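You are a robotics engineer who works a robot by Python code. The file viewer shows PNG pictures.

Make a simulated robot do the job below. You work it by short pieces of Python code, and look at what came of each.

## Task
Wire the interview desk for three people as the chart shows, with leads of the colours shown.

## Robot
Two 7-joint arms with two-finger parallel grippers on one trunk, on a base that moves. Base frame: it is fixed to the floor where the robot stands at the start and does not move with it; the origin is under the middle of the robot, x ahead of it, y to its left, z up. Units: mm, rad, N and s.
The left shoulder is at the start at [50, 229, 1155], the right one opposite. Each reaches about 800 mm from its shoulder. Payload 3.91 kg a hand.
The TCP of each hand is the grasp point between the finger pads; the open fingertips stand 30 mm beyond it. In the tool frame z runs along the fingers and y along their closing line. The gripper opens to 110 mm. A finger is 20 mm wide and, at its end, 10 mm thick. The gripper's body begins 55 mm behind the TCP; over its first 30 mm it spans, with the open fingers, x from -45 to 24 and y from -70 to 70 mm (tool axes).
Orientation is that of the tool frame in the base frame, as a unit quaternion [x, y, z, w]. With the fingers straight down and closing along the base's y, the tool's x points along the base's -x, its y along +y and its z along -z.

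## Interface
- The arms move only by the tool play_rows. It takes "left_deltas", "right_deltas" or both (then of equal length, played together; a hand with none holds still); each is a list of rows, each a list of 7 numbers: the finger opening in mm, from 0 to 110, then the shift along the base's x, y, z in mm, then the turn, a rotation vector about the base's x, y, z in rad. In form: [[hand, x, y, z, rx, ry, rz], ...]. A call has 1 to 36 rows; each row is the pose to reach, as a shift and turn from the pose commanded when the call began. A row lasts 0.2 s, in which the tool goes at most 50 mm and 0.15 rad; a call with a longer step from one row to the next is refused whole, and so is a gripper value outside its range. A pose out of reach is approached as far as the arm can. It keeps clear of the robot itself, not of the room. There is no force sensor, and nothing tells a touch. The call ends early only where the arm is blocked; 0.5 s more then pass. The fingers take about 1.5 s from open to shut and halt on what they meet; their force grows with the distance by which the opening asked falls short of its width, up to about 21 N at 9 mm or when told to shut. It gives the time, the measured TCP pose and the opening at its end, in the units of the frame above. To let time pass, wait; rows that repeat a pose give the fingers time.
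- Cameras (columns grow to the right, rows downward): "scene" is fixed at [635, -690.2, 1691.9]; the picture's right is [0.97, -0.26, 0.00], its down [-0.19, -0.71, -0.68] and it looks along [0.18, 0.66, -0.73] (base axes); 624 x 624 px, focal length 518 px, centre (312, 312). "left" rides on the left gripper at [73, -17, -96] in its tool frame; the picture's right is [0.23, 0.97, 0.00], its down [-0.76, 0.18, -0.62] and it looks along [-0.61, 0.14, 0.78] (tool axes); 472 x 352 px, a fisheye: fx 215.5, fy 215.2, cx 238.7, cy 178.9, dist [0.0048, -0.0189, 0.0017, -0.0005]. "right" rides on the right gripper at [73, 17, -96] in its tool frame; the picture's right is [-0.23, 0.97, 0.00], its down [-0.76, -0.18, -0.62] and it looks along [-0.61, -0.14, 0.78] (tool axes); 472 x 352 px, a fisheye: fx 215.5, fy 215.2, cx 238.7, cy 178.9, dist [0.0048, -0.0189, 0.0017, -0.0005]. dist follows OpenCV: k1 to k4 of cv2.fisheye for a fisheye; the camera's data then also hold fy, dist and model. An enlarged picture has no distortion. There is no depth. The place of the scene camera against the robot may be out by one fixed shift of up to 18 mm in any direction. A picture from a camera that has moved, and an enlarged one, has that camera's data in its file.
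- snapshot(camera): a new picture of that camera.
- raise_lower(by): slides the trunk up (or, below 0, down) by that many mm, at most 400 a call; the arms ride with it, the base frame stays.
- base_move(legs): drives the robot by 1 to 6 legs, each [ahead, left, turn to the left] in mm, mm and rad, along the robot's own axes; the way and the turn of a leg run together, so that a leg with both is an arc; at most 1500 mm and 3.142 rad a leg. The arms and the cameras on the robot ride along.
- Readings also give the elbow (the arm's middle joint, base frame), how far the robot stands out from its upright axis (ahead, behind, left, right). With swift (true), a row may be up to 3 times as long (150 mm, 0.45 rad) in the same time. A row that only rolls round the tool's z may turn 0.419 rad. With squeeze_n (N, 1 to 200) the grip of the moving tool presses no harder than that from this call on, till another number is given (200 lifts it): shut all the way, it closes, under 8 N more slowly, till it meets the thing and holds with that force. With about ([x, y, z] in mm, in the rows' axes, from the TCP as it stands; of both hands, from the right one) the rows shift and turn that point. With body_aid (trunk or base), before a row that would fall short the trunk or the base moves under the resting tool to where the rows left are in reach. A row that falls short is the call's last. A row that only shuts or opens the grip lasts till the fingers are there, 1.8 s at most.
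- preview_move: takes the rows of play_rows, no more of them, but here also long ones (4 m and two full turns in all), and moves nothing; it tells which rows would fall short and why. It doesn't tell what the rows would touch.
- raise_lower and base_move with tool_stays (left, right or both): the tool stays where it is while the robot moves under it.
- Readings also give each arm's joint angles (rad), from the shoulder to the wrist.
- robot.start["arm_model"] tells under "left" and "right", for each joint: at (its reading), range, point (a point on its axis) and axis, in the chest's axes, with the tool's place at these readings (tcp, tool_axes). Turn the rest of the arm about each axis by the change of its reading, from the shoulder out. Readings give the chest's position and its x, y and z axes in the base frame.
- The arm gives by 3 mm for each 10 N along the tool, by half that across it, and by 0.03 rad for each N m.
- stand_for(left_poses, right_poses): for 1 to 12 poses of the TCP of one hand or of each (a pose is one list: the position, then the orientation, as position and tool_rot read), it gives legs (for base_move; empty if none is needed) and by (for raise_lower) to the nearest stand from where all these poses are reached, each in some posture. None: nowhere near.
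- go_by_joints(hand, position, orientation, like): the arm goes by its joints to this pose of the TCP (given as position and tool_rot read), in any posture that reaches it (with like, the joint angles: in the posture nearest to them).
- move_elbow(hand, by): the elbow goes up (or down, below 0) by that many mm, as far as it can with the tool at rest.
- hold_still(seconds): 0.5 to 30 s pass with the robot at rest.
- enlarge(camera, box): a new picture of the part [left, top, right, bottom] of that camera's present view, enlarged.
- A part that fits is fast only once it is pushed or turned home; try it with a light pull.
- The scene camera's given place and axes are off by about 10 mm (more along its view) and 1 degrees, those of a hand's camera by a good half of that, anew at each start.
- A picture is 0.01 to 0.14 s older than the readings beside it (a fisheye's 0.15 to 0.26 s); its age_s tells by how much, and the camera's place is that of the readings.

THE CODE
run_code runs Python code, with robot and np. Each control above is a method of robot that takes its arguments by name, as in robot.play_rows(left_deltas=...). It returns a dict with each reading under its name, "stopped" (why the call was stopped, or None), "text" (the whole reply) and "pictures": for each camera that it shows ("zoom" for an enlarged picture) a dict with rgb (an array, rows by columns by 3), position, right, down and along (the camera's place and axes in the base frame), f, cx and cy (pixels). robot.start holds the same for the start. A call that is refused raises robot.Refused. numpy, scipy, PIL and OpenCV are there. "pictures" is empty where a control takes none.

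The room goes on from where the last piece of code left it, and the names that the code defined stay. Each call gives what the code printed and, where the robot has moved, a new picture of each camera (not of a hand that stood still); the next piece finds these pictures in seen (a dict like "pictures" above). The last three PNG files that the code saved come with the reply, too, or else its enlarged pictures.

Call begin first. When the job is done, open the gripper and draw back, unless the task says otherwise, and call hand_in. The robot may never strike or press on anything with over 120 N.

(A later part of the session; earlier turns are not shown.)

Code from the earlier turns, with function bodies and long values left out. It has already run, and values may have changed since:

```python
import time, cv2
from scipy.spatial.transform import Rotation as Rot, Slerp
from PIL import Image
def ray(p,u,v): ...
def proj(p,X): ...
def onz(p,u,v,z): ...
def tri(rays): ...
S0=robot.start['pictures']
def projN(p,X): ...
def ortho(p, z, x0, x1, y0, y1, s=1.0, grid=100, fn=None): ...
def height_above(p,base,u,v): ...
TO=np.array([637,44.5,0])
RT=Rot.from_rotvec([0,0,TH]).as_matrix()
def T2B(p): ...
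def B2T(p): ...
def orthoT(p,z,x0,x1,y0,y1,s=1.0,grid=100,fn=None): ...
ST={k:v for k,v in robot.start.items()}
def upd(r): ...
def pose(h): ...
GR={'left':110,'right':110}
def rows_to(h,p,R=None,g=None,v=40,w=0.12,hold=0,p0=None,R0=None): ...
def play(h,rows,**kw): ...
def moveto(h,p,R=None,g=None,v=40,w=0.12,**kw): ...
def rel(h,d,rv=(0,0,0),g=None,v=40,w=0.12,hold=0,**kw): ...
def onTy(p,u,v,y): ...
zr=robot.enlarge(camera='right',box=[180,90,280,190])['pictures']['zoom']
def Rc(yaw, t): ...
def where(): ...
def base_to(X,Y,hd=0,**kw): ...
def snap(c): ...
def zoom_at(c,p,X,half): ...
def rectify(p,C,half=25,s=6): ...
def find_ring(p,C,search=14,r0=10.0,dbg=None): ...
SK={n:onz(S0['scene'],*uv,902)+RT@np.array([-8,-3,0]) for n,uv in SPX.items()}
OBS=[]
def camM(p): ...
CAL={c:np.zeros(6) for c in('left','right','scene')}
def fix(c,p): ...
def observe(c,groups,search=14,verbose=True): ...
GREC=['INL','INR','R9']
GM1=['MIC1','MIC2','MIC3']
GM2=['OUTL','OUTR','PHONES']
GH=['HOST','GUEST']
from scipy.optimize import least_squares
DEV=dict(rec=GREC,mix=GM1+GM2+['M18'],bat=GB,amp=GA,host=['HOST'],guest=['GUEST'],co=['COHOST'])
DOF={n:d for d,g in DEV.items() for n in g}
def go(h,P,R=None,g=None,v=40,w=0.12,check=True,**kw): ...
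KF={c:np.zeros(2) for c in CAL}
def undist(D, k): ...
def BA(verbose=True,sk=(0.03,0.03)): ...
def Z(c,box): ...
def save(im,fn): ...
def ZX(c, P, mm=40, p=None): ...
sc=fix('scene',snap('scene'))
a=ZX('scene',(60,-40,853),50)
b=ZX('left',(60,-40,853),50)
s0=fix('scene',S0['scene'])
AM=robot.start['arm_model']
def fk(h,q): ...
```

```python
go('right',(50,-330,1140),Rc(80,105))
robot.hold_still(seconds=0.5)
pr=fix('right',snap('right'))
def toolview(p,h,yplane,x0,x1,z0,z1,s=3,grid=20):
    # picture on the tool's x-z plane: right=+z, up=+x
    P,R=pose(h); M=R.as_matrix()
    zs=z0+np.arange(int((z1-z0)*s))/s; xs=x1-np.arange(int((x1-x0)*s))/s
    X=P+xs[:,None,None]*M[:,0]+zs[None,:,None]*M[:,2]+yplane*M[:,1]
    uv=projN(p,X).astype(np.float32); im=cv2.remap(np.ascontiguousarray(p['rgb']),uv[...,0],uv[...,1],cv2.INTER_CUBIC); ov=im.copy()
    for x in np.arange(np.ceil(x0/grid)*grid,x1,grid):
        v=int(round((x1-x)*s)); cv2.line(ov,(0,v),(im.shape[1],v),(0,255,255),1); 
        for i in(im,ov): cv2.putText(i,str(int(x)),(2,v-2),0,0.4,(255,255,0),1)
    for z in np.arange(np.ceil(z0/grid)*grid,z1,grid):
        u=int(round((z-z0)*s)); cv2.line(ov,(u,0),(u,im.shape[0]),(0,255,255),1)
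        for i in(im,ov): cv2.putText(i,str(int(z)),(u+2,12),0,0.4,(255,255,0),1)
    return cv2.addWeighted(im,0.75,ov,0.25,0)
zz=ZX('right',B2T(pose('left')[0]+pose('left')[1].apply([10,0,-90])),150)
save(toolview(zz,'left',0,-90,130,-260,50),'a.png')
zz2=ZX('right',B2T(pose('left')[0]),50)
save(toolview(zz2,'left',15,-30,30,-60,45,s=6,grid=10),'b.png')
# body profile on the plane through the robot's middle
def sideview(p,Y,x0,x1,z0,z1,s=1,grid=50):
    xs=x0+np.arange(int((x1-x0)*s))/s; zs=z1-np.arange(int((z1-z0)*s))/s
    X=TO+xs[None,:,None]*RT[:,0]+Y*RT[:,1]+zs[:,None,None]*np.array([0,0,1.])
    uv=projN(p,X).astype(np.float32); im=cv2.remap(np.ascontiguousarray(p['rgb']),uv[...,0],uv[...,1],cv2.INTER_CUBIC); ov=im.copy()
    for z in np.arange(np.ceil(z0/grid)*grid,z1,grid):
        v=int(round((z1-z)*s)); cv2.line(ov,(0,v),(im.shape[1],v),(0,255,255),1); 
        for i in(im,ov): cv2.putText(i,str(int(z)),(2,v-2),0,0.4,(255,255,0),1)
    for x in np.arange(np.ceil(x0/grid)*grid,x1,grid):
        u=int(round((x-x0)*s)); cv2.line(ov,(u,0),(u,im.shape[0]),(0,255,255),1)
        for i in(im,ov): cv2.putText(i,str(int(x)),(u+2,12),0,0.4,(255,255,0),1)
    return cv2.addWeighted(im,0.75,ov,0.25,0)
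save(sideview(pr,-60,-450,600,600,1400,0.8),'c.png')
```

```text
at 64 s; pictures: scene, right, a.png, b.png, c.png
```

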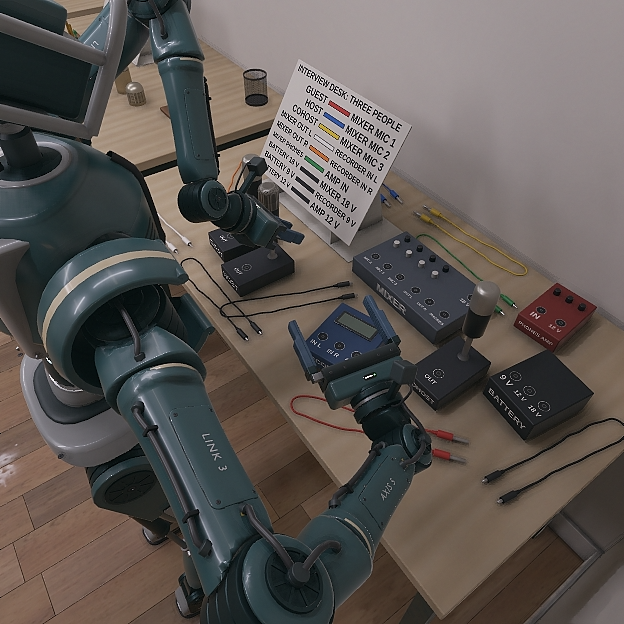

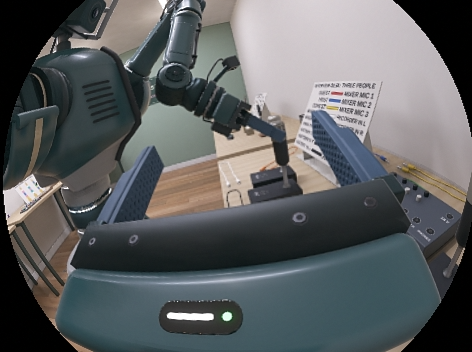

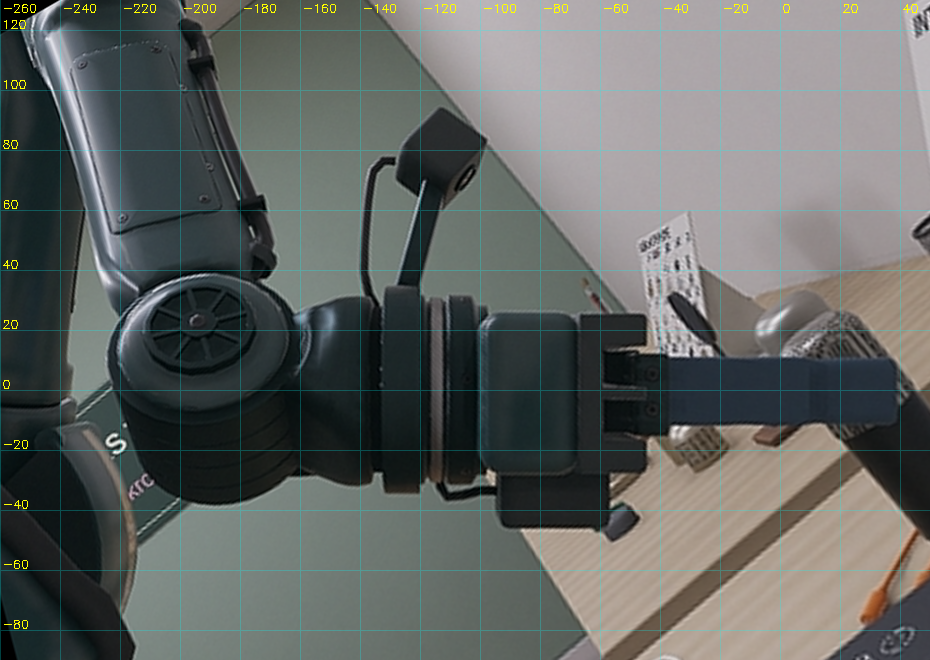

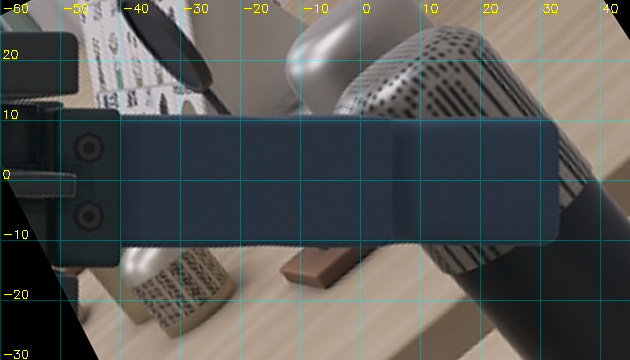

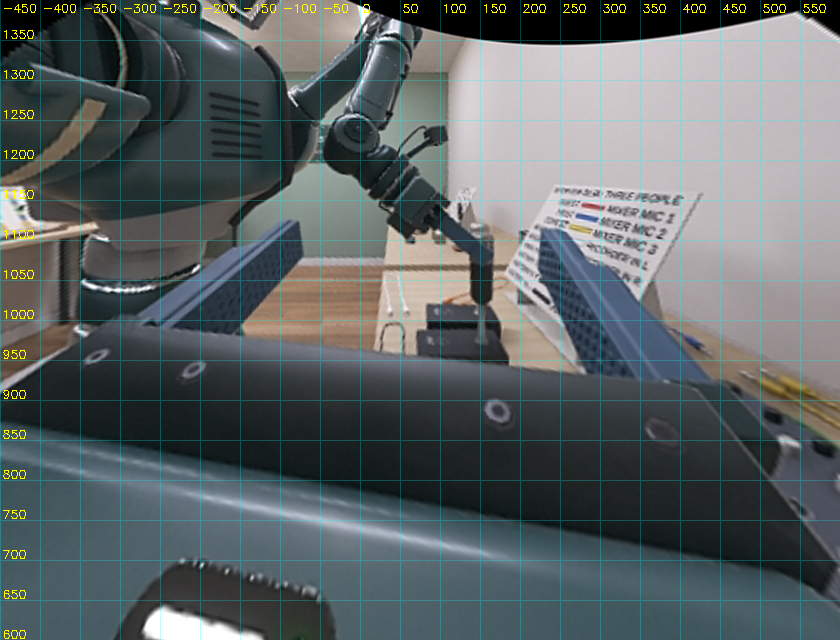

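```python
for nm,us,ur in [('TR',(411.5,126),(382,81.5)),('TL',(299,59),(314,82)),('host mic top',(269,185),(279,122))]:
    X,e=tri([ray(s0,*us),ray(pr,*ur)]); print(nm,B2T(X),e)
for nm,uv in [('BR',(349,246))]:
    print(nm,onTy(s0,*uv,20))
for nm,uv,z in [('host stem',(272,256),881),('guest stem',(256,226),881),('co stem',(465,355),881)]:
    b_=onz(s0,*uv,z); print(nm,B2T(b_))
print(B2T(height_above(s0,onz(s0,465,355,881),488,283)[0]))
orthoT(s0,884,30,730,-620,380,1.2,grid=50,fn='map.png')
```

```text
TR [ 506.87   19.98 1153.66] [0.3465194342136372, 0.34651943421383624]
TL [ 493.41  425.47 1159.17] [2.085911234462923, 2.0859112344627575]
host mic top [ 205.59  110.49 1073.32] [1.6854170986342902, 1.6854170986344115]
BR [359.91  20.   893.87]
host stem [197.88 106.49 881.  ]
guest stem [225.17 224.66 881.  ]
co stem [ 355.49 -361.38  881.  ]
[ 354.1  -358.86 1079.  ]
at 64 s; pictures: map.png
```

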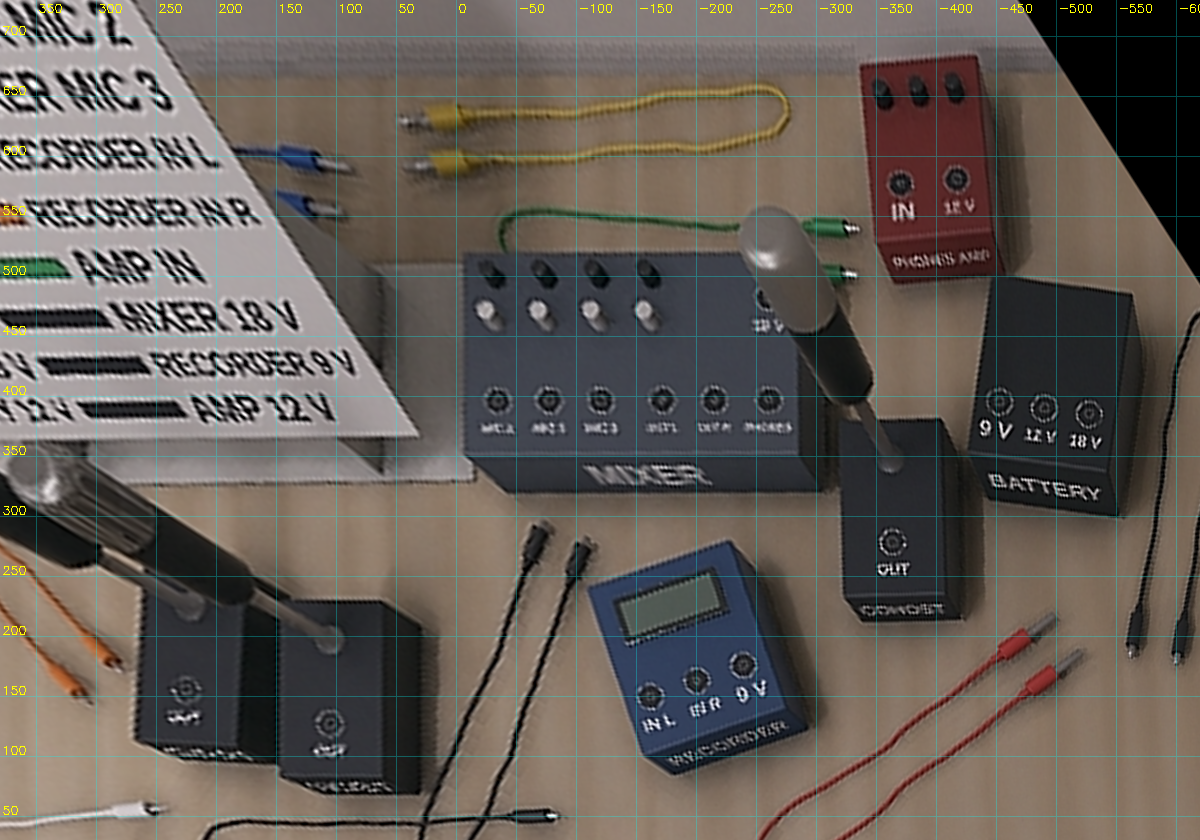

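```python
ZT=838.5
SKT={n:B2T(SK[n]) for n in SK}
def obox(c,a,b,z1,z0=800):
    # corners c, c->a, c->b in the plane
    c,a,b=[np.array(v,float) for v in(c,a,b)]; u=a-c; lu=np.linalg.norm(u); u/=lu; v=np.array([-u[1],u[0]]); lv=(b-c)@v
    cen=c+u*lu/2+v*lv/2; M=np.array([[u[0],v[0],0],[u[1],v[1],0],[0,0,1]])
    return ('box',np.array([*cen,(z0+z1)/2]),M,np.array([lu/2,abs(lv)/2,(z1-z0)/2]))
def abox(x0,x1,y0,y1,z1,z0=800): return obox((x0,y0),(x1,y0),(x0,y1),z1,z0)
def cap(a,b,r): return ('cap',np.array(a,float),np.array(b,float),r)
ca=np.arctan2(147,261)
OB=dict(table=abox(-5,697,-667,637,ZT,760),wall=abox(712,1000,-1000,2000,3000,0),wallR=abox(-2000,1000,-1200,-785,3000,0),
 mixer=abox(349,517,-292,-9,888.5),knobs=abox(455,508,-178,-18,903),rec=obox((103,-157),(240,-110),(142,-274),885.5),
 cobase=abox(238,383,-404,-319,881),hostbase=abox(85,230,64,149,881),guestbase=abox(113,258,184,269,881),
 bat=obox((348,-430),(490,-447),(333,-548),898.5),amp=obox((538,-349),(673,-337),(547,-444),882.5),ampknobs=abox(632,660,-428,-345,898),
 chart=('box',np.array([433.,222,1024]),np.array([[np.cos(ca),0,np.sin(ca)],[0,1,0],[-np.sin(ca),0,np.cos(ca)]]),np.array([6,205,153.])),
 stand=abox(400,545,85,360,900),stand2=abox(440,520,85,360,1050),plate=abox(352,545,12,432,843),table2=abox(-50,700,660,2000,845,760))
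for n,(x,y) in dict(host=(199,107),guest=(226,226),co=(354,-361)).items():
    OB[n+'mic']=cap((x,y,965),(x,y,1062),20); OB[n+'stem']=cap((x,y,880),(x,y,960),8)
def sdf(o,P):
    if o[0]=='box':
        q=np.abs((P-o[1])@o[2])-o[3]; return np.linalg.norm(np.maximum(q,0),axis=-1)+np.minimum(q.max(-1),0)
    a,b,r=o[1:]; t=np.clip((P-a)@(b-a)/((b-a)@(b-a)),0,1); return np.linalg.norm(P-a-t[:,None]*(b-a),axis=-1)-r
def gridpts(xs,ys,zs): return np.array([[x,y,z,0] for x in xs for y in ys for z in zs],float)
from functools import lru_cache
@lru_cache(None)
def handpts(h,g):
    P={}
    f=[]
    for z,th in[(31,10),(20,10),(8,11),(-5,15),(-20,18),(-35,20),(-48,20)]:
        f.append(gridpts([-10,0,10],[g/2,g/2+th,-g/2,-g/2-th],[z]))
    P['finger']=np.vstack(f)
    P['body']=np.vstack([gridpts([-27,0,25],np.linspace(-70,70,11),[-52,-68,-84,-100]),gridpts([-45],np.linspace(-35,35,6),[-56,-75,-95])])
    P['wrist']=np.array([[0,0,z,36] for z in(-115,-135,-155)]+[[0,0,-190,50]],float)
    sy=-17 if h=='left' else 17
    P['cam']=np.array([[77,sy,-111,22],[50,sy*0.6,-122,12]],float)
    return P
def chestT():
    return B2T(ST['chest position']),RT.T@np.array(ST['chest axes']).T
def ik(h,P,M,q0,ch=None,n=30):
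    cp,cM=ch if ch is not None else chestT(); p=cM.T@(P-cp); Mt=cM.T@M; q=np.array(q0,float); rg=np.array(AM[h]['range'])
    for i in range(n):
        pp,R,pts,ax=fk(h,q); e=np.r_[(p-pp)/300,Rot.from_matrix(Mt@R.T).as_rotvec()]
        if np.abs(e).max()<5e-4: break
        J=np.vstack([np.cross(ax,pp-pts).T/300,ax.T]); u=(q-rg.mean(1))/(rg[:,1]-rg[:,0])*2; W=1/(1+8*u**6)
        dq=W*(J.T@np.linalg.solve(J*W@J.T+1e-3*np.eye(6),e)); dq*=min(1,0.4/np.abs(dq).max()); q=np.clip(q+dq,rg[:,0],rg[:,1])
    pp,R,pts,ax=fk(h,q)
    return q,np.linalg.norm(p-pp)+300*np.linalg.norm(Rot.from_matrix(Mt@R.T).as_rotvec()),cp+pts@cM.T
def armpts(h,P,M,g,J=None):
    out={k:np.c_[P+v[:,:3]@M.T,v[:,3]] for k,v in handpts(h,int(g)).items()}
    if J is not None:
        s=np.linspace(0,1,9)[:,None]
        out['fore']=np.c_[J[5]+s*(J[3]-J[5]),np.linspace(40,58,9)]; out['upper']=np.c_[J[3]+s*(J[1]-J[3]),np.full(9,60.)]
    return out
def poseT(h):
    p,R=pose(h); return B2T(p),RT.T@R.as_matrix()
def armnow(h):
    cp,cM=chestT(); J=cp+fk(h,ST[h+'_joint angles'])[2]@cM.T
    return armpts(h,*poseT(h),ST[h+'_grip_width'],J)
def clear(A,other=None,skip=()):
    res=[]
    for k,v in A.items():
        for n,o in OB.items():
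            if (k,n) in skip or n in skip: continue
            res.append((float((sdf(o,v[:,:3])-v[:,3]).min()),k,n))
        if other is not None:
            w=np.vstack(list(other.values())); res.append((float((np.linalg.norm(v[:,None,:3]-w[None,:,:3],axis=2)-v[:,None,3]-w[None,:,3]).min()),k,'otherarm'))
    return sorted(res)
def MT(yaw,t): return RT.T@Rc(yaw,t).as_matrix()
OTH={'left':'right','right':'left'}
def yawt(M,near=0):
    y=M[:,1]; yaw=np.degrees(np.arctan2(y[0],-y[1])); yaw+=360*np.round((near-yaw)/360)
    u=np.array([np.cos(np.radians(yaw)),np.sin(np.radians(yaw)),0]); return yaw,np.degrees(np.arctan2(M[:,2]@u,-M[2,2]))
YC={'left':-90,'right':90}   # middle of each hand's yaw range
def samples(h,wps,ref=(0,0,0),v=35,w=0.12,start=None):
    ref=np.array(ref,float); P,M=start if start is not None else poseT(h); out=[]
    y,t=yawt(M,YC[h]); E=(Rot.from_matrix(M)*Rot.from_matrix(MT(y,t)).inv()).as_rotvec(); Q=P+M@ref
    for wp in wps:
        Q1=np.array(wp[0],float); y1=y if wp[1] is None else wp[1]; t1=t if wp[2] is None else wp[2]; E1=np.array(wp[3],float) if len(wp)>3 else np.zeros(3)
        a=np.radians(np.hypot(y1-y,t1-t))+np.linalg.norm(E1-E)
        n=int(max(1,np.ceil((np.linalg.norm(Q1-Q)+a*np.linalg.norm(ref))/v),np.ceil(a/w)))
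        for i in range(1,n+1):
            s=i/n; Mi=Rot.from_rotvec(E+(E1-E)*s).as_matrix()@MT(y+(y1-y)*s,t+(t1-t)*s); out.append((Q+(Q1-Q)*s-Mi@ref,Mi))
        Q,y,t,E=Q1,y1,t1,E1
    return out
def checkpath(h,S,g,skip=(),ch=None,q=None,other=True,show=True):
    q=ST[h+'_joint angles'] if q is None else q; worst={}; ikw=0; oth=armnow(OTH[h]) if other else None
    for i,(P,M) in enumerate(S):
        q,e,J=ik(h,P,M,q,ch); ikw=max(ikw,e)
        for d,k,n in clear(armpts(h,P,M,g,J),oth,skip)[:5]:
            if (k,n) not in worst or d<worst[k,n][0]: worst[k,n]=(round(d),i)
    ws=sorted([(v[0],k[0],k[1],v[1]) for k,v in worst.items()])
    if show: print(h,'rows',len(S),'ik',round(ikw,1),[w_ for w_ in ws[:4] if w_[0]<40],'q',np.round(q,1))
    return ws,ikw,q
def torows(h,S,g):
    P0,R0=pose(h)
    return [[float(g),*map(float,T2B(P)-P0),*map(float,(Rot.from_matrix(RT@M)*R0.inv()).as_rotvec())] for P,M in S]
def path(h,wps,g=None,ref=(0,0,0),v=35,w=0.12,skip=(),margin=8,dry=False,tol=6,**kw):
    if g is None: g=GR[h]
    S=samples(h,wps,ref,v,w); ws,ikw,q=checkpath(h,S,g,skip)
    bad=[x for x in ws if x[0]<(margin if x[1] not in('fore','upper') else margin+10)]
    if dry:
        S2=S[::int(np.ceil(len(S)/35))]+S[-1:]; print(robot.preview_move(**{h+'_deltas':torows(h,S2,g)})['text']); return
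    if bad: raise Exception('clearance %s'%bad)
    while S:
        rows=torows(h,S[:36],g); n=len(rows)
        for i,r_ in enumerate(rows):
            if np.linalg.norm(r_[4:])>2.7: n=i;break
        rows=rows[:n]; t=robot.preview_move(**{h+'_deltas':rows})['text']
        if not t.startswith('every row is in reach'): raise Exception('preview: '+t)
        r=play(h,rows,**kw); e=np.linalg.norm(poseT(h)[0]-S[n-1][0])
        if r['stopped'] or e>tol: print(r['text']); raise Exception('off by %.1f'%e)
        S=S[n:]
    c=clear(armnow(h),armnow(OTH[h]),skip)[:2]
    if c[0][0]<25: print('  now',[(round(d),k,n) for d,k,n in c])
C1=np.array([-10,0,31.])   # lower corner of the finger ends when picking
for h in('left','right'): print(h,yawt(poseT(h)[1],YC[h]),clear(armnow(h),armnow(OTH[h]))[:2])
z=ZX('scene',(195,-480,845),60,p=sc); 
path('right',[((100,-380,1100),40,70),((190,-470,960),-55,55),((190,-470,840),-55,55)],g=30,ref=C1,dry=True)
```

```text
left (np.float64(-0.15172620631468894), np.float64(50.19688990970024)) [(127.34556979054571, 'finger', 'hostmic'), (138.2962050080565, 'body', 'hostmic')]
right (np.float64(79.64932942012075), np.float64(105.30719337815997)) [(129.5793701670126, 'upper', 'wallR'), (131.5793701670126, 'fore', 'wallR')]
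right rows 26 ik 0.2 [(2, 'finger', 'table', 25), (23, 'body', 'table', 25), (30, 'body', 'cobase', 25)] q [ 0.8  1.  -1.6  1.8  0.1 -1.6 -1. ]
every row is in reach
at 64 s; pictures: scene, 233_zoom.png
```

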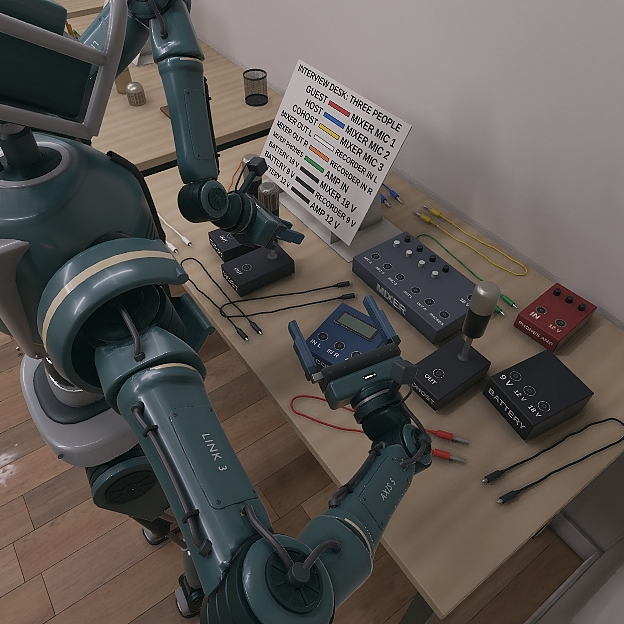

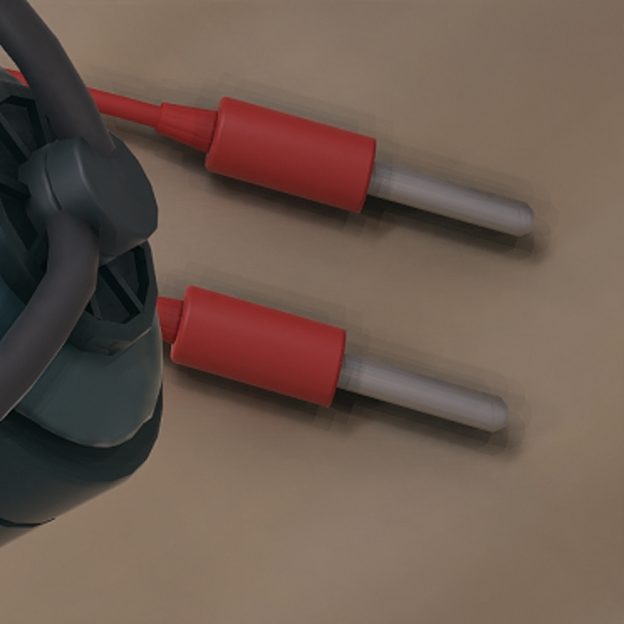

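```python
def topview(p,C,yaw,z,hs=50,hl=40,s=6,grid=10):
    # ortho view about table point C, up = direction yaw, right = to the right of it
    u=np.array([np.cos(np.radians(yaw)),np.sin(np.radians(yaw)),0]); r=np.array([u[1],-u[0],0])
    a=hs-np.arange(int(2*hs*s)+1)/s; b=-hl+np.arange(int(2*hl*s)+1)/s
    X=np.array([C[0],C[1],z])+a[:,None,None]*u+b[None,:,None]*r
    uv=projN(p,TO+X@RT.T).astype(np.float32); im=cv2.remap(np.ascontiguousarray(p['rgb']),uv[...,0],uv[...,1],cv2.INTER_CUBIC)
    if not grid: return im
    ov=im.copy()
    for x in np.arange(-(hs//grid)*grid,hs,grid):
        v=int(round((hs-x)*s)); cv2.line(ov,(0,v),(im.shape[1],v),(0,255,255),1)
        for i in(im,ov): cv2.putText(i,str(int(x)),(2,v-2),0,0.4,(255,255,0),1)
    for y in np.arange(-(hl//grid)*grid,hl,grid):
        v=int(round((hl+y)*s)); cv2.line(ov,(v,0),(v,im.shape[0]),(0,255,255),1)
        for i in(im,ov): cv2.putText(i,str(int(y)),(v+2,12),0,0.4,(255,255,0),1)
    return cv2.addWeighted(im,0.8,ov,0.2,0)
for uv in [(370,176),(533,220),(338,368),(508,414),(213,136)]: print(B2T(onz(z,*uv,845.5)))
zs_=z
path('left',[((100,60,1220),0,50)],g=110)
path('right',[((100,-380,1100),40,70),((165,-465,960),-55,55),((180,-485,885),-55,55)],g=34,ref=C1)
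robot.hold_still(seconds=0.5)
zr=ZX('right',(190,-495,845),60)
save(topview(zr,(190,-495),-55,845.5,55,55),'a.png'); where()
```

```text
[ 223.58 -467.2   845.5 ]
[ 241.36 -490.37  845.5 ]
[ 191.6  -490.69  845.5 ]
[ 209.82 -514.09  845.5 ]
[ 205.91 -444.96  845.5 ]
left rows 5 ik 46.6 [] q [ 2.7  0.5 -2.2  2.5 -1.8  1.1  2.1]
Traceback (most recent call last):
  File "code23", line 19, in <module>
    path('left',[((100,60,1220),0,50)],g=110)
    ~~~~^^^^^^^^^^^^^^^^^^^^^^^^^^^^^^^^^^^^^
  File "code22", line 110, in path
    if not t.startswith('every row is in reach'): raise Exception('preview: '+t)
                                                  ^^^^^^^^^^^^^^^^^^^^^^^^^^^^^^
Exception: preview: left hand would fall short: row 4, 5 (row 4: joint 4 at its end (1 is at the shoulder); short by 22.0 mm and 0.0 rad; the last pose is in reach with the trunk moved by -50.0 mm; with body_aid the robot looks for a place from which the rows are in reach)
at 64 s; pictures: scene
```

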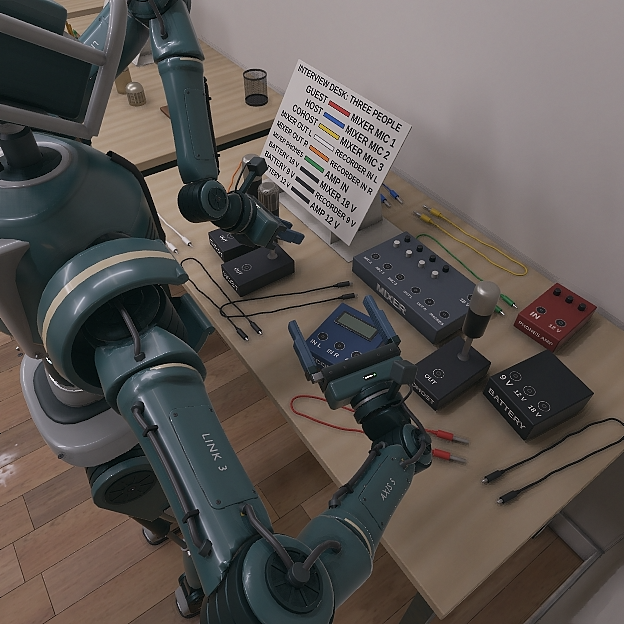

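```python
path('left',[((140,-20,1180),-20,45),((200,120,1220),-60,40)],g=110)
path('right',[((100,-380,1100),40,70),((165,-465,960),-55,55),((180,-485,885),-55,55)],g=34,ref=C1)
robot.hold_still(seconds=0.5)
zr=ZX('right',(195,-490,845),60)
save(topview(zr,(195,-490),-55,845.5,55,55),'a.png'); where()
```

```text
left rows 10 ik 0.3 [] q [ 2.6  1.  -2.5  2.  -0.8  0.7 -0.4]
right rows 25 ik 16.8 [] q [ 0.9  1.1 -1.6  1.9  0.1 -1.6 -1. ]
Traceback (most recent call last):
  File "code24", line 3, in <module>
    path('right',[((100,-380,1100),40,70),((165,-465,960),-55,55),((180,-485,885),-55,55)],g=34,ref=C1)
    ~~~~^^^^^^^^^^^^^^^^^^^^^^^^^^^^^^^^^^^^^^^^^^^^^^^^^^^^^^^^^^^^^^^^^^^^^^^^^^^^^^^^^^^^^^^^^^^^^^^
  File "code22", line 110, in path
    if not t.startswith('every row is in reach'): raise Exception('preview: '+t)
                                                  ^^^^^^^^^^^^^^^^^^^^^^^^^^^^^^
Exception: preview: right hand would fall short: row 14, 15, 16 (row 14: joint 4 at its end (1 is at the shoulder); short by 8.0 mm and 0.122 rad; another posture of the arm reaches the last pose; with body_aid the robot looks for a place from which the rows are in reach)
at 66 s; pictures: scene, left
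```

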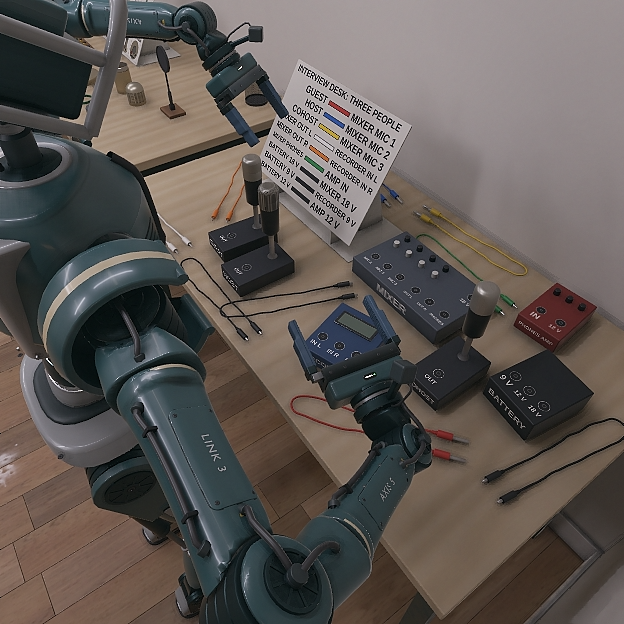

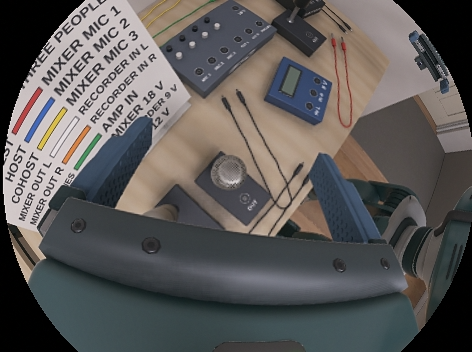

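```python
rng=np.random.default_rng(1)
def quick(h,S,g,skip,margin,oth,q,ch,c0):
    mc=1e9; rg=np.array(AM[h]['range']); lim=0
    for i,(P,M) in enumerate(S):
        q1,e,J=ik(h,P,M,q,ch,n=12)
        if e>2 or np.abs(q1-q).max()>0.9: return None
        q=q1; lim=max(lim,np.abs((q-rg.mean(1))/(rg[:,1]-rg[:,0])*2).max())
        d=min(x[0]-(10 if x[1] in('fore','upper') else 0) for x in clear(armpts(h,P,M,g,J),oth,skip)[:4])
        if d<min(margin,c0): return None
        mc=min(mc,d)
    return mc,lim,q
def reach_ok(h,S,g):
    k=int(np.ceil(len(S)/35)); S2=S[k-1::k]+S[-1:]
    try: t=robot.preview_move(**{h+'_deltas':torows(h,S2,g)})['text']
    except robot.Refused as e: t=str(e)
    return t.startswith('every row is in reach'),t
def auto(h,goal,g=None,ref=(0,0,0),pre=(),post=(),margin=25,skip=(),box=None,tries=150,turns=(0,360,-360),v=35,w=0.12,dry=False,nbest=5,**kw):
    if g is None: g=GR[h]
    gg=max(g,ST[h+'_grip_width']); ref=np.array(ref,float); P,M=poseT(h); y0,t0=yawt(M,YC[h]); Q0=P+M@ref
    for wp in pre:
        Q0=np.array(wp[0],float); y0=y0 if wp[1] is None else wp[1]; t0=t0 if wp[2] is None else wp[2]
    Q1=np.array(goal[0],float); y1=goal[1]+360*np.round((y0-goal[1])/360); t1=goal[2]
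    oth=armnow(OTH[h]); ch=chestT(); q=ST[h+'_joint angles']; c0=clear(armnow(h),oth,skip)[0][0]-12
    c1=clear(armpts(h,Q1-MT(y1,t1)@ref,MT(y1,t1),gg),oth,skip)[0]
    if c1[0]<8: raise Exception('goal clearance %s'%(c1,))
    mg=min(margin,c1[0]-3); cands=[]; ys=[y1+d for d in turns if abs(y1+d-y0)<330]; T0=time.time()
    for k in range(tries):
        yy=ys[k%len(ys)]; dy=yy-goal[1]; vias=[]
        if k>=len(ys):
            nv=1 if k%3 else 2; sc_=min(1,0.35+k/50)
            for s in ([0.5] if nv==1 else [0.3,0.7]):
                Q=Q0+(Q1-Q0)*s+rng.normal(0,1,3)*np.array([90,90,50])*sc_+np.array([0,0,50*sc_])
                if box is not None: Q=np.clip(Q,box[0],box[1])
                vias.append((Q,y0+(yy-y0)*np.clip(s+rng.normal(0,0.25*sc_),0,1),t0+(t1-t0)*s+rng.normal(0,22*sc_)))
        wps=list(pre)+vias+[(Q1,yy,t1,*goal[3:])]
        S=samples(h,wps,ref,50,0.2); r_=quick(h,S,gg,skip,mg,oth,q,ch,c0)
        if r_ is None: continue
        full=wps+[(p_[0],None if p_[1] is None else p_[1]+dy,*p_[2:]) for p_ in post]
        if post:
            S=samples(h,full,ref,50,0.2)
            if quick(h,S,gg,tuple(OB),-1e3,oth,q,ch,-1e3) is None: continue
        cands.append((len(S)+60*max(0,r_[1]-0.85)-0.1*min(r_[0],60),wps,full))
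        if len(cands)>=nbest or (k<len(ys) and r_[1]<0.9 and k==0): 
            for c in sorted(cands,key=lambda c:c[0]):
                ok,t=reach_ok(h,samples(h,c[2],ref,v,w),g)
                if ok:
                    print('plan',[(np.round(p_[0]).tolist(),None if p_[1] is None else round(p_[1]),None if p_[2] is None else round(p_[2])) for p_ in c[1]])
                    if dry: return c[1]
                    return path(h,c[1],g,ref,v,w,skip,margin=min(0,c0-5),**kw)
            cands=[]
    for c in sorted(cands,key=lambda c:c[0]):
        ok,t=reach_ok(h,samples(h,c[2],ref,v,w),g)
        if ok:
            print('plan',[(np.round(p_[0]).tolist(),p_[1],p_[2]) for p_ in c[1]])
            if dry: return c[1]
            return path(h,c[1],g,ref,v,w,skip,margin=min(0,c0-5),**kw)
    raise Exception('no plan (%.0f s)'%(time.time()-T0))
t0=time.time()
auto('right',((180,-485,885),-55,55),g=34,ref=C1,post=[((185,-485,840),-55,55)])
print(time.time()-t0)
robot.hold_still(seconds=0.5)
zr=ZX('right',(195,-490,845),60)
save(topview(zr,(195,-490),-55,845.5,55,55),'a.png'); where()
```

```text
plan [([66.0, -431.0, 1070.0], 40, 62), ([180.0, -485.0, 885.0], -55, 55)]
right rows 23 ik 0.3 [] q [ 0.9  1.1 -1.6  1.9  0.1 -1.6 -1. ]
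16.8212890625
left T [ 202.6  121.2 1220. ] z [ 0.32 -0.56 -0.77] x [ 0.38 -0.67  0.64] g 110.0 elb [ -70.  439. 1358.] q [ 2.25  1.1  -2.05  2.   -1.08  0.9  -0.27]
right T [ 169.6 -468.8  908.1] z [ 0.48 -0.67 -0.57] x [ 0.33 -0.47  0.82] g 33.5 elb [ -52. -548. 1195.] q [ 1.2   1.04 -2.    1.92  0.24 -1.55 -0.83]
base T [-252.  -59.] hd -0.2 chest z 1265.1 t 71.2
at 72 s; pictures: scene, right, a.png
```

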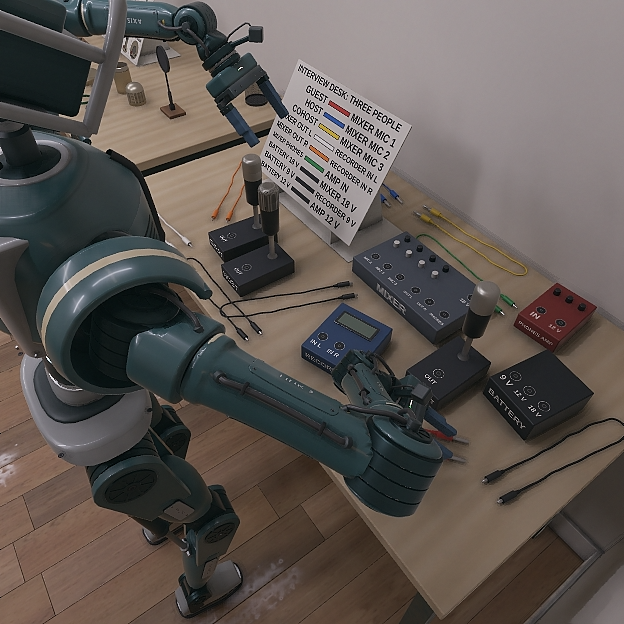

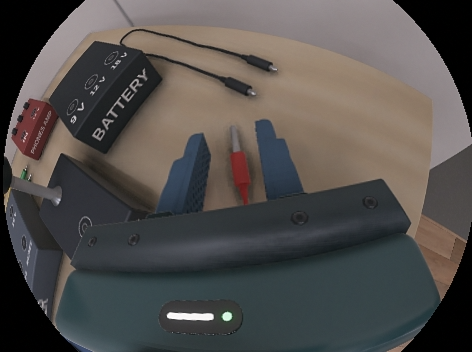

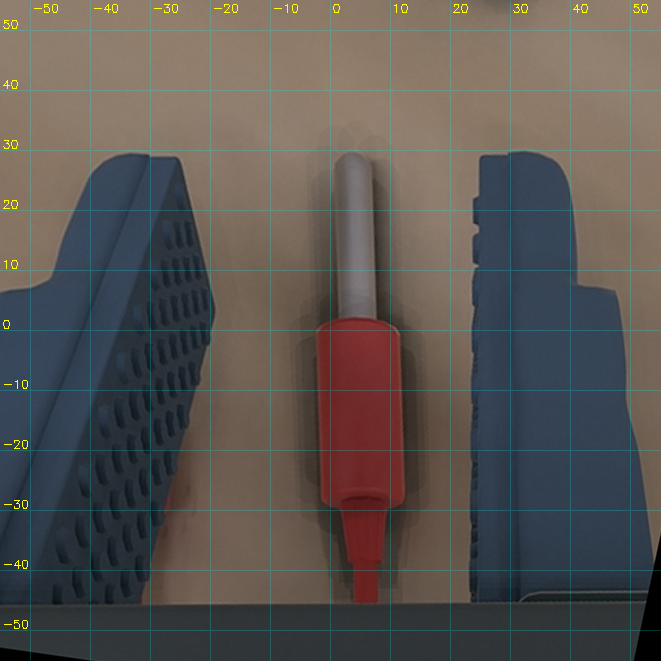

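```python
from scipy.optimize import minimize
PL=dict(big=dict(R=7.0,L=29.0,r=3.17,Lp=29.7),dc=dict(R=6.0,L=29.0,r=2.75,Lp=10.0),rca=dict(R=6.0,L=29.0,r=1.6,Lp=12.0),mini=dict(R=5.5,L=29.0,r=1.75,Lp=14.0))
def toT(p):
    q=dict(p); q['position']=B2T(p['position'])
    for k in('right','down','along'): q[k]=RT.T@p[k]
    return q
def unit(v): v=np.array(v,float); return v/np.linalg.norm(v)
def sil(o,F,d,m,rear=True,s0=None):
    # silhouette points and a second point along the outward normal, with weights
    v=unit(F-o); n=unit(np.cross(d,v)); e=np.cross(v,n); e=e*np.sign(e@d); w=np.cross(n,d); w=w*np.sign(-w@v)
    P=[];N=[];W=[]
    s=np.linspace(-m['L']+1.5 if s0 is None else s0,-1.2,12)[:,None]; s2=np.linspace(min(3,m['Lp']*0.35),m['Lp']-m['r'],10)[:,None]
    for sg in(1,-1):
        P+=[F+s*d+sg*m['R']*n,F+s2*d+sg*m['r']*n]; N+=[np.tile(sg*n,(22,1))]; W+=[np.ones(22)]
    a=np.linspace(-1.15,1.15,9)[:,None]; c=np.cos(a)*e+np.sin(a)*n
    P+=[F+(m['Lp']-m['r'])*d+m['r']*c];N+=[c];W+=[np.full(9,1.6)]
    a=np.linspace(-1.1,1.1,11)[:,None]; c=np.cos(a)*w+np.sin(a)*n
    P+=[F+m['R']*c];N+=[np.tile(e,(11,1))];W+=[np.full(11,1.2)]
    if rear:
        P+=[F-m['L']*d+m['R']*c];N+=[np.tile(-e,(11,1))];W+=[np.full(11,0.7)]
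    return np.vstack(P),np.vstack(N),np.concatenate(W)
def grads(p,sig):
    g=np.sqrt(p['rgb'].astype(np.float32)+4)*12; g=cv2.GaussianBlur(g,(0,0),sig)
    return np.dstack([cv2.Sobel(g,cv2.CV_32F,1,0,ksize=3),cv2.Sobel(g,cv2.CV_32F,0,1,ksize=3)])*(sig/8)
def samp(G,uv):
    H,W=G.shape[:2]; u=np.clip(uv[...,0],0,W-1.001);v=np.clip(uv[...,1],0,H-1.001); i=u.astype(int);j=v.astype(int);a=(u-i)[...,None];b=(v-j)[...,None]
    return (G[j,i]*(1-a)+G[j,i+1]*a)*(1-b)+(G[j+1,i]*(1-a)+G[j+1,i+1]*a)*b
def escore(q,G,P,N,W):
    uv=projN(q,P); nn=projN(q,P+0.1*N)-uv; nn/=np.linalg.norm(nn,axis=-1,keepdims=True)+1e-9; g=samp(G,uv)
    m=np.linalg.norm(g[...,:3]*nn[...,:1]+g[...,3:]*nn[...,1:],axis=-1)
    return (np.log1p(m/3)*W).sum(-1)/W.sum()
def dirv(phi,el=0): phi=np.radians(phi);el=np.radians(el); return np.array([np.cos(phi)*np.cos(el),np.sin(phi)*np.cos(el),np.sin(el)])
def fit_flat(p,F0,phi0,m,rad=8,dphi=12,z=None):
    q=toT(p); z=ZT+m['R'] if z is None else z; F0=np.array([F0[0],F0[1],z]); px=q['f']/np.linalg.norm(F0-q['position'])
    G=grads(p,max(1,0.45*px)); a=np.arange(-rad,rad+.1,0.7); D=np.array([[x,y,0] for x in a for y in a]); best=(-1,)
    for ph in np.arange(phi0-dphi,phi0+dphi+.1,2.5):
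        P,N,W=sil(q['position'],F0,dirv(ph),m); s=escore(q,G,P[None]+D[:,None],N[None],W); i=s.argmax()
        if s[i]>best[0]: best=(s[i],*(F0+D[i])[:2],ph)
    G=grads(p,max(0.8,0.2*px)); x0=np.array(best[1:])
    f=lambda x:-escore(q,G,*sil(q['position'],np.array([x[0],x[1],z]),dirv(x[2]),m))
    r=minimize(f,x0,method='Nelder-Mead',options=dict(initial_simplex=x0+np.vstack([np.zeros(3),np.diag([.4,.4,1])]),xatol=0.02,fatol=1e-4))
    return np.array([r.x[0],r.x[1],z]),float(r.x[2]),round(float(-r.fun),2)
def overlay(p,F,d,m,C=None,mm=32,size=440,sock=None,rear=True):
    q=toT(p); C=F if C is None else C; c=projN(q,C); px=q['f']/((C-q['position'])@q['along']); k=size/(2*mm*px)
    A=np.array([[k,0,size/2-k*c[0]],[0,k,size/2-k*c[1]]]); im=cv2.warpAffine(np.ascontiguousarray(p['rgb']),A,(size,size),flags=cv2.INTER_CUBIC)
    im=(255*(im/255.)**0.75).astype(np.uint8)
    def dots(P,col):
        for u,v in projN(q,P)*k+A[:,2]: cv2.circle(im,(int(round(u*8)),int(round(v*8))),8,col,-1,cv2.LINE_AA,3)
    if F is not None: dots(sil(q['position'],F,d,m,rear)[0],(0,255,0))
    if sock is not None:
        a=np.linspace(0,2*np.pi,17)[:-1]; dots(sock+10.1*np.c_[np.cos(a),np.sin(a),0*a],(255,60,255)); dots(sock[None],(255,60,255))
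    return im
F,phi,s_=fit_flat(zr,(191,-492),-55,PL['big']); print(F,phi,s_)
F2,phi2,s_=fit_flat(zs_,(191,-492),-55,PL['big']); print(F2,phi2,s_)
F3,phi3,s_=fit_flat(zs_,(223,-467),-55,PL['big']); print(F3,phi3,s_)
save(np.hstack([overlay(zr,F,dirv(phi),PL['big'],mm=40),overlay(zs_,F2,dirv(phi2),PL['big'],mm=40)]),'a.png')
```

```text
[ 190.84 -492.09  845.5 ] -53.168167613532745 1.28
[ 191.4  -490.55  845.5 ] -53.16650467972026 1.32
[ 223.2  -466.82  845.5 ] -53.13699224033556 1.32
at 72 s; pictures: a.png
```

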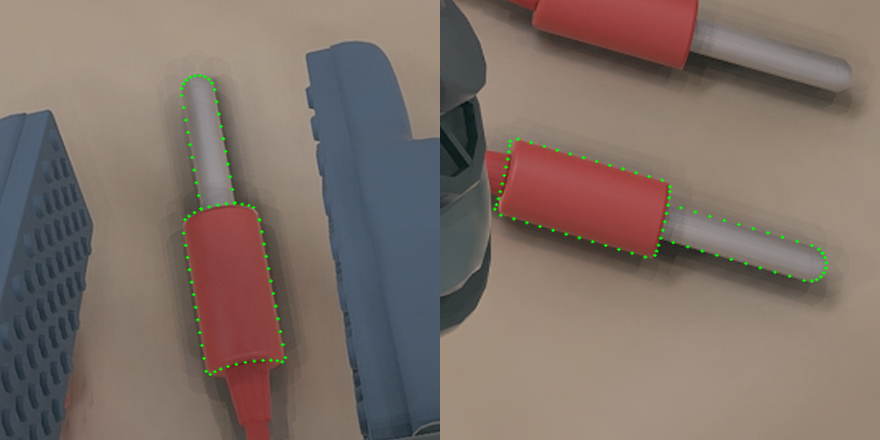

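```python
HELD={}
def grip(h,g,n=1,**kw): return play(h,[[float(g),0,0,0,0,0,0]]*n,**kw)
def pick(h,F,phi,typ,t=55,s1=-16,dz=0.3,lift=50,open_=14,skip=()):
    m=PL[typ]; d=dirv(phi); y0,_=yawt(poseT(h)[1],YC[h]); yaw=phi+360*np.round((y0-phi)/360); Q=F+s1*d; g=2*m['R']+open_
    sk=(('finger','table'),)+tuple(skip)
    path(h,[((Q[0],Q[1],ZT+22),yaw,t)],g=g,ref=C1,v=20,skip=sk,margin=3)
    path(h,[((Q[0],Q[1],ZT+dz),yaw,t)],g=g,ref=C1,v=6,skip=sk,margin=3)
    P,M=poseT(h); print('corner',(P+M@C1).round(1),'want',Q.round(1))
    grip(h,0,2); print('width',ST[h+'_grip_width'])
    z=ZX(h,F,45); P,M=poseT(h)
    F2,ph2,s_=fit_flat(z,F,phi,m,rad=3,dphi=3); print('fit',F2.round(1),round(ph2,1),s_)
    HELD[h]=dict(typ=typ,F=M.T@(F2-P),d=M.T@dirv(ph2)); print('in hand',HELD[h])
    ov=overlay(z,F2,dirv(ph2),m)
    rel(h,(0,0,lift),v=15); print('width',ST[h+'_grip_width']); robot.hold_still(seconds=0.5)
    P,M=poseT(h); Fw=P+M@HELD[h]['F']; z=ZX(h,Fw,45)
    save(np.hstack([ov,overlay(z,Fw,M@HELD[h]['d'],m)]),'a.png')
pick('right',F,phi,'big')
```

```text
right rows 2 ik 0.0 [] q [ 1.2  1.  -2.   1.9  0.2 -1.5 -0.8]
right rows 5 ik 0.1 [(22, 'body', 'table', 4)] q [ 1.1  1.  -2.   1.8  0.2 -1.5 -0.8]
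  now [(21, 'body', 'table'), (42, 'body', 'cobase')]
corner [ 179.5 -479.8  838.7] want [ 181.2 -479.3  845.5]
width 12.6
fit [ 191.4 -491.5  845.5] -53.1 0.96
in hand {'typ': 'big', 'F': array([ 4.97, -0.54, 42.53]), 'd': array([0.57, 0.  , 0.82])}
width 12.6
at 77 s; pictures: scene, right, a.png
```

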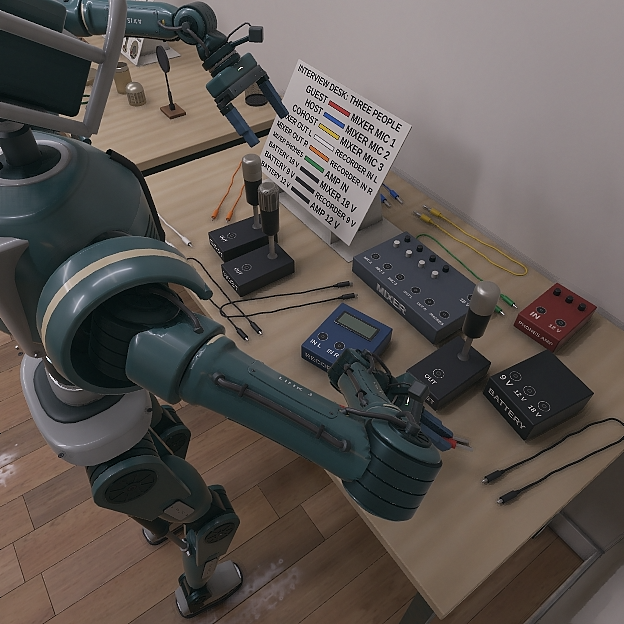

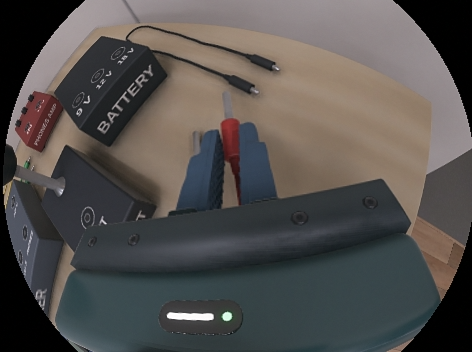

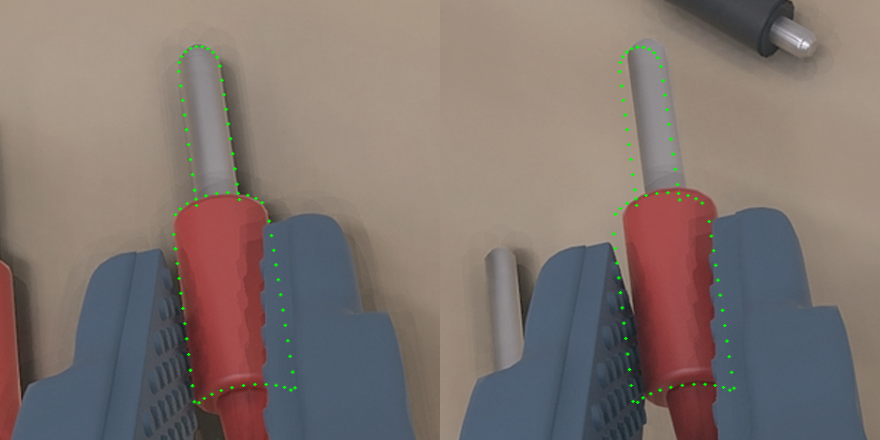

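```python
def rest(s=0.5): return upd(robot.hold_still(seconds=s))
MOUNT={}
for h in('left','right'):
    p=S0[h]; P0=np.array(robot.start[h+'_position']); R0=Rot.from_quat(robot.start[h+'_tool_rot']).as_matrix()
    print(h,R0.T@(p['position']-P0),(R0.T@camM(p)).round(4).tolist())
for i in range(4):
    if i%2==0: rel('right',(0,0,5))
    else: rest()
    r=robot.snapshot(camera='right'); p=r['pictures']['right']; P0,R0=pose('right')
    print(P0,r.get('right_position'),R0.inv().apply(p['position']-P0),np.degrees((Rot.from_matrix(R0.as_matrix().T@camM(p))).as_rotvec()))
print(r.keys())
```

```text
left [ 74.03 -16.44 -96.37] [[0.2242, -0.7622, -0.6074], [0.9746, 0.1747, 0.1404], [-0.0009, -0.6234, 0.7819]]
right [ 72.1  19.  -95. ] [[-0.2276, -0.7616, -0.6068], [0.9738, -0.1773, -0.1428], [0.0011, -0.6234, 0.7819]]
[ 953.5 -334.1  918.5] None [ 70.78  16.64 -97.19] [-27.43 -34.42  98.76]
[ 953.7 -334.1  918.3] None [ 70.9   17.1  -97.07] [-27.34 -34.63  98.63]
[ 951.7 -335.3  921.6] None [ 71.25  16.05 -96.04] [-27.33 -34.57  98.64]
[ 951.9 -335.3  921.6] None [ 71.17  15.92 -96.16] [-27.4  -34.44  98.74]
dict_keys(['stopped', 'text', 'taken', 'pictures'])
at 79 s; pictures: scene, right
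```

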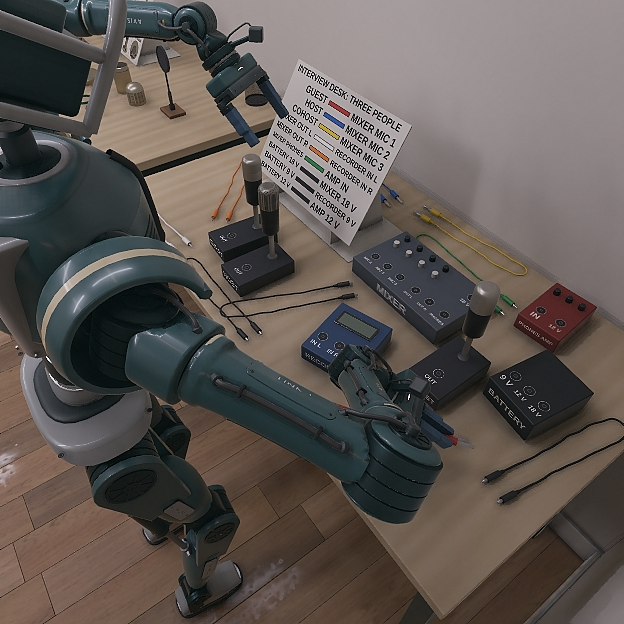

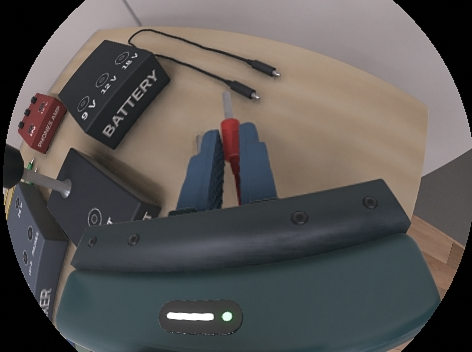

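```python
MN={'left':(np.array([73,-17,-96.]),np.array([[0.2265,-0.7618,-0.6070],[0.9740,0.1770,0.1415],[0,-0.6232,0.7820]])),
    'right':(np.array([72.5,17,-96.]),np.array([[-0.2265,-0.7618,-0.6070],[0.9740,-0.1770,-0.1415],[0,-0.6232,0.7820]]))}
MOUNT={}
for h,(o,M) in MN.items():
    U,_,V=np.linalg.svd(M); M=U@V; MOUNT[h]=(o+M@CAL[h][:3],M@Rot.from_rotvec(CAL[h][3:]).as_matrix())
def tool_from_pic(h,p):
    q=toT(p); Mc=camM(q); M=Mc@MOUNT[h][1].T; return q['position']-M@MOUNT[h][0],M
def inhand_fit(h,z,dn=0):
    # refit the held plug in the own camera: slide along its axis, sideways shift and yaw only
    H=HELD[h]; m=PL[H['typ']]; P,M=tool_from_pic(h,z); q=toT(z); G=grads(z,1.6); d0=H['d']; ey=np.array([0,1.,0])
    def mk(x): return H['F']+x[0]*d0+x[1]*ey,unit(d0+x[2]*0.02*ey)
    f=lambda x:-escore(q,G,*sil(q['position'],P+M@mk(x)[0],M@mk(x)[1],m,False,-10))
    x0=min([np.array([a,b,0.]) for a in np.arange(-4,4.1,.5) for b in np.arange(-2,2.1,.4)],key=f)
    r=minimize(f,x0,method='Nelder-Mead',options=dict(initial_simplex=x0+np.vstack([np.zeros(3),np.eye(3)*.3]),xatol=0.02,fatol=1e-4))
    H['F'],H['d']=mk(r.x); return r.x.round(2),round(-r.fun,2)
def tipof(h): H=HELD[h]; return H['F']+PL[H['typ']]['Lp']*H['d']
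def ownzoom(h,mm=45):
    p=fix(h,snap(h)); P,M=tool_from_pic(h,p); return ZX(h,P+M@(HELD[h]['F']+0.4*PL[HELD[h]['typ']]['Lp']*HELD[h]['d']),mm,p=p)
z=ownzoom('right'); print(inhand_fit('right',z),HELD['right'])
S=SKT['MIC1']
auto('right',(S+[0,0,30],195,-35),ref=tipof('right'),pre=[((190,-440,1020),None,40)],post=[(S+[0,0,-30],195,-35)],box=((120,-330,1000),(300,-80,1130)),v=30)
rest(); where()
z=ownzoom('right'); P,M=tool_from_pic('right',z); H=HELD['right']
save(overlay(z,P+M@H['F'],M@H['d'],PL['big'],mm=45,sock=S,C=P+M@tipof('right')),'a.png')
```

```text
(array([ 0.84,  0.98, -0.35]), np.float64(1.28)) {'typ': 'big', 'F': array([ 5.45,  0.44, 43.22]), 'd': array([ 0.57, -0.  ,  0.82])}
plan [([190, -440, 1020], None, 40), ([393.0, -39.0, 918.0], -165, -35)]
right rows 27 ik 0.1 [] q [ 1.2  0.1 -1.4  1.2  0.7 -1.1  0.8]
left T [ 202.6  122.7 1220.2] z [ 0.32 -0.56 -0.77] x [ 0.38 -0.67  0.64] g 110.0 elb [ -71.  441. 1354.] q [ 2.25  1.1  -2.04  2.   -1.08  0.91 -0.27]
right T [375.7 -43.1 987.6] z [ 0.56  0.15 -0.82] x [-0.79 -0.22 -0.58] g 12.6 elb [  83. -310. 1156.] q [ 1.2   0.13 -1.36  1.14  0.74 -1.11  0.81]
base T [-252.  -59.] hd -0.2 chest z 1265.0 t 85.2
at 85 s; pictures: scene, right, a.png
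```

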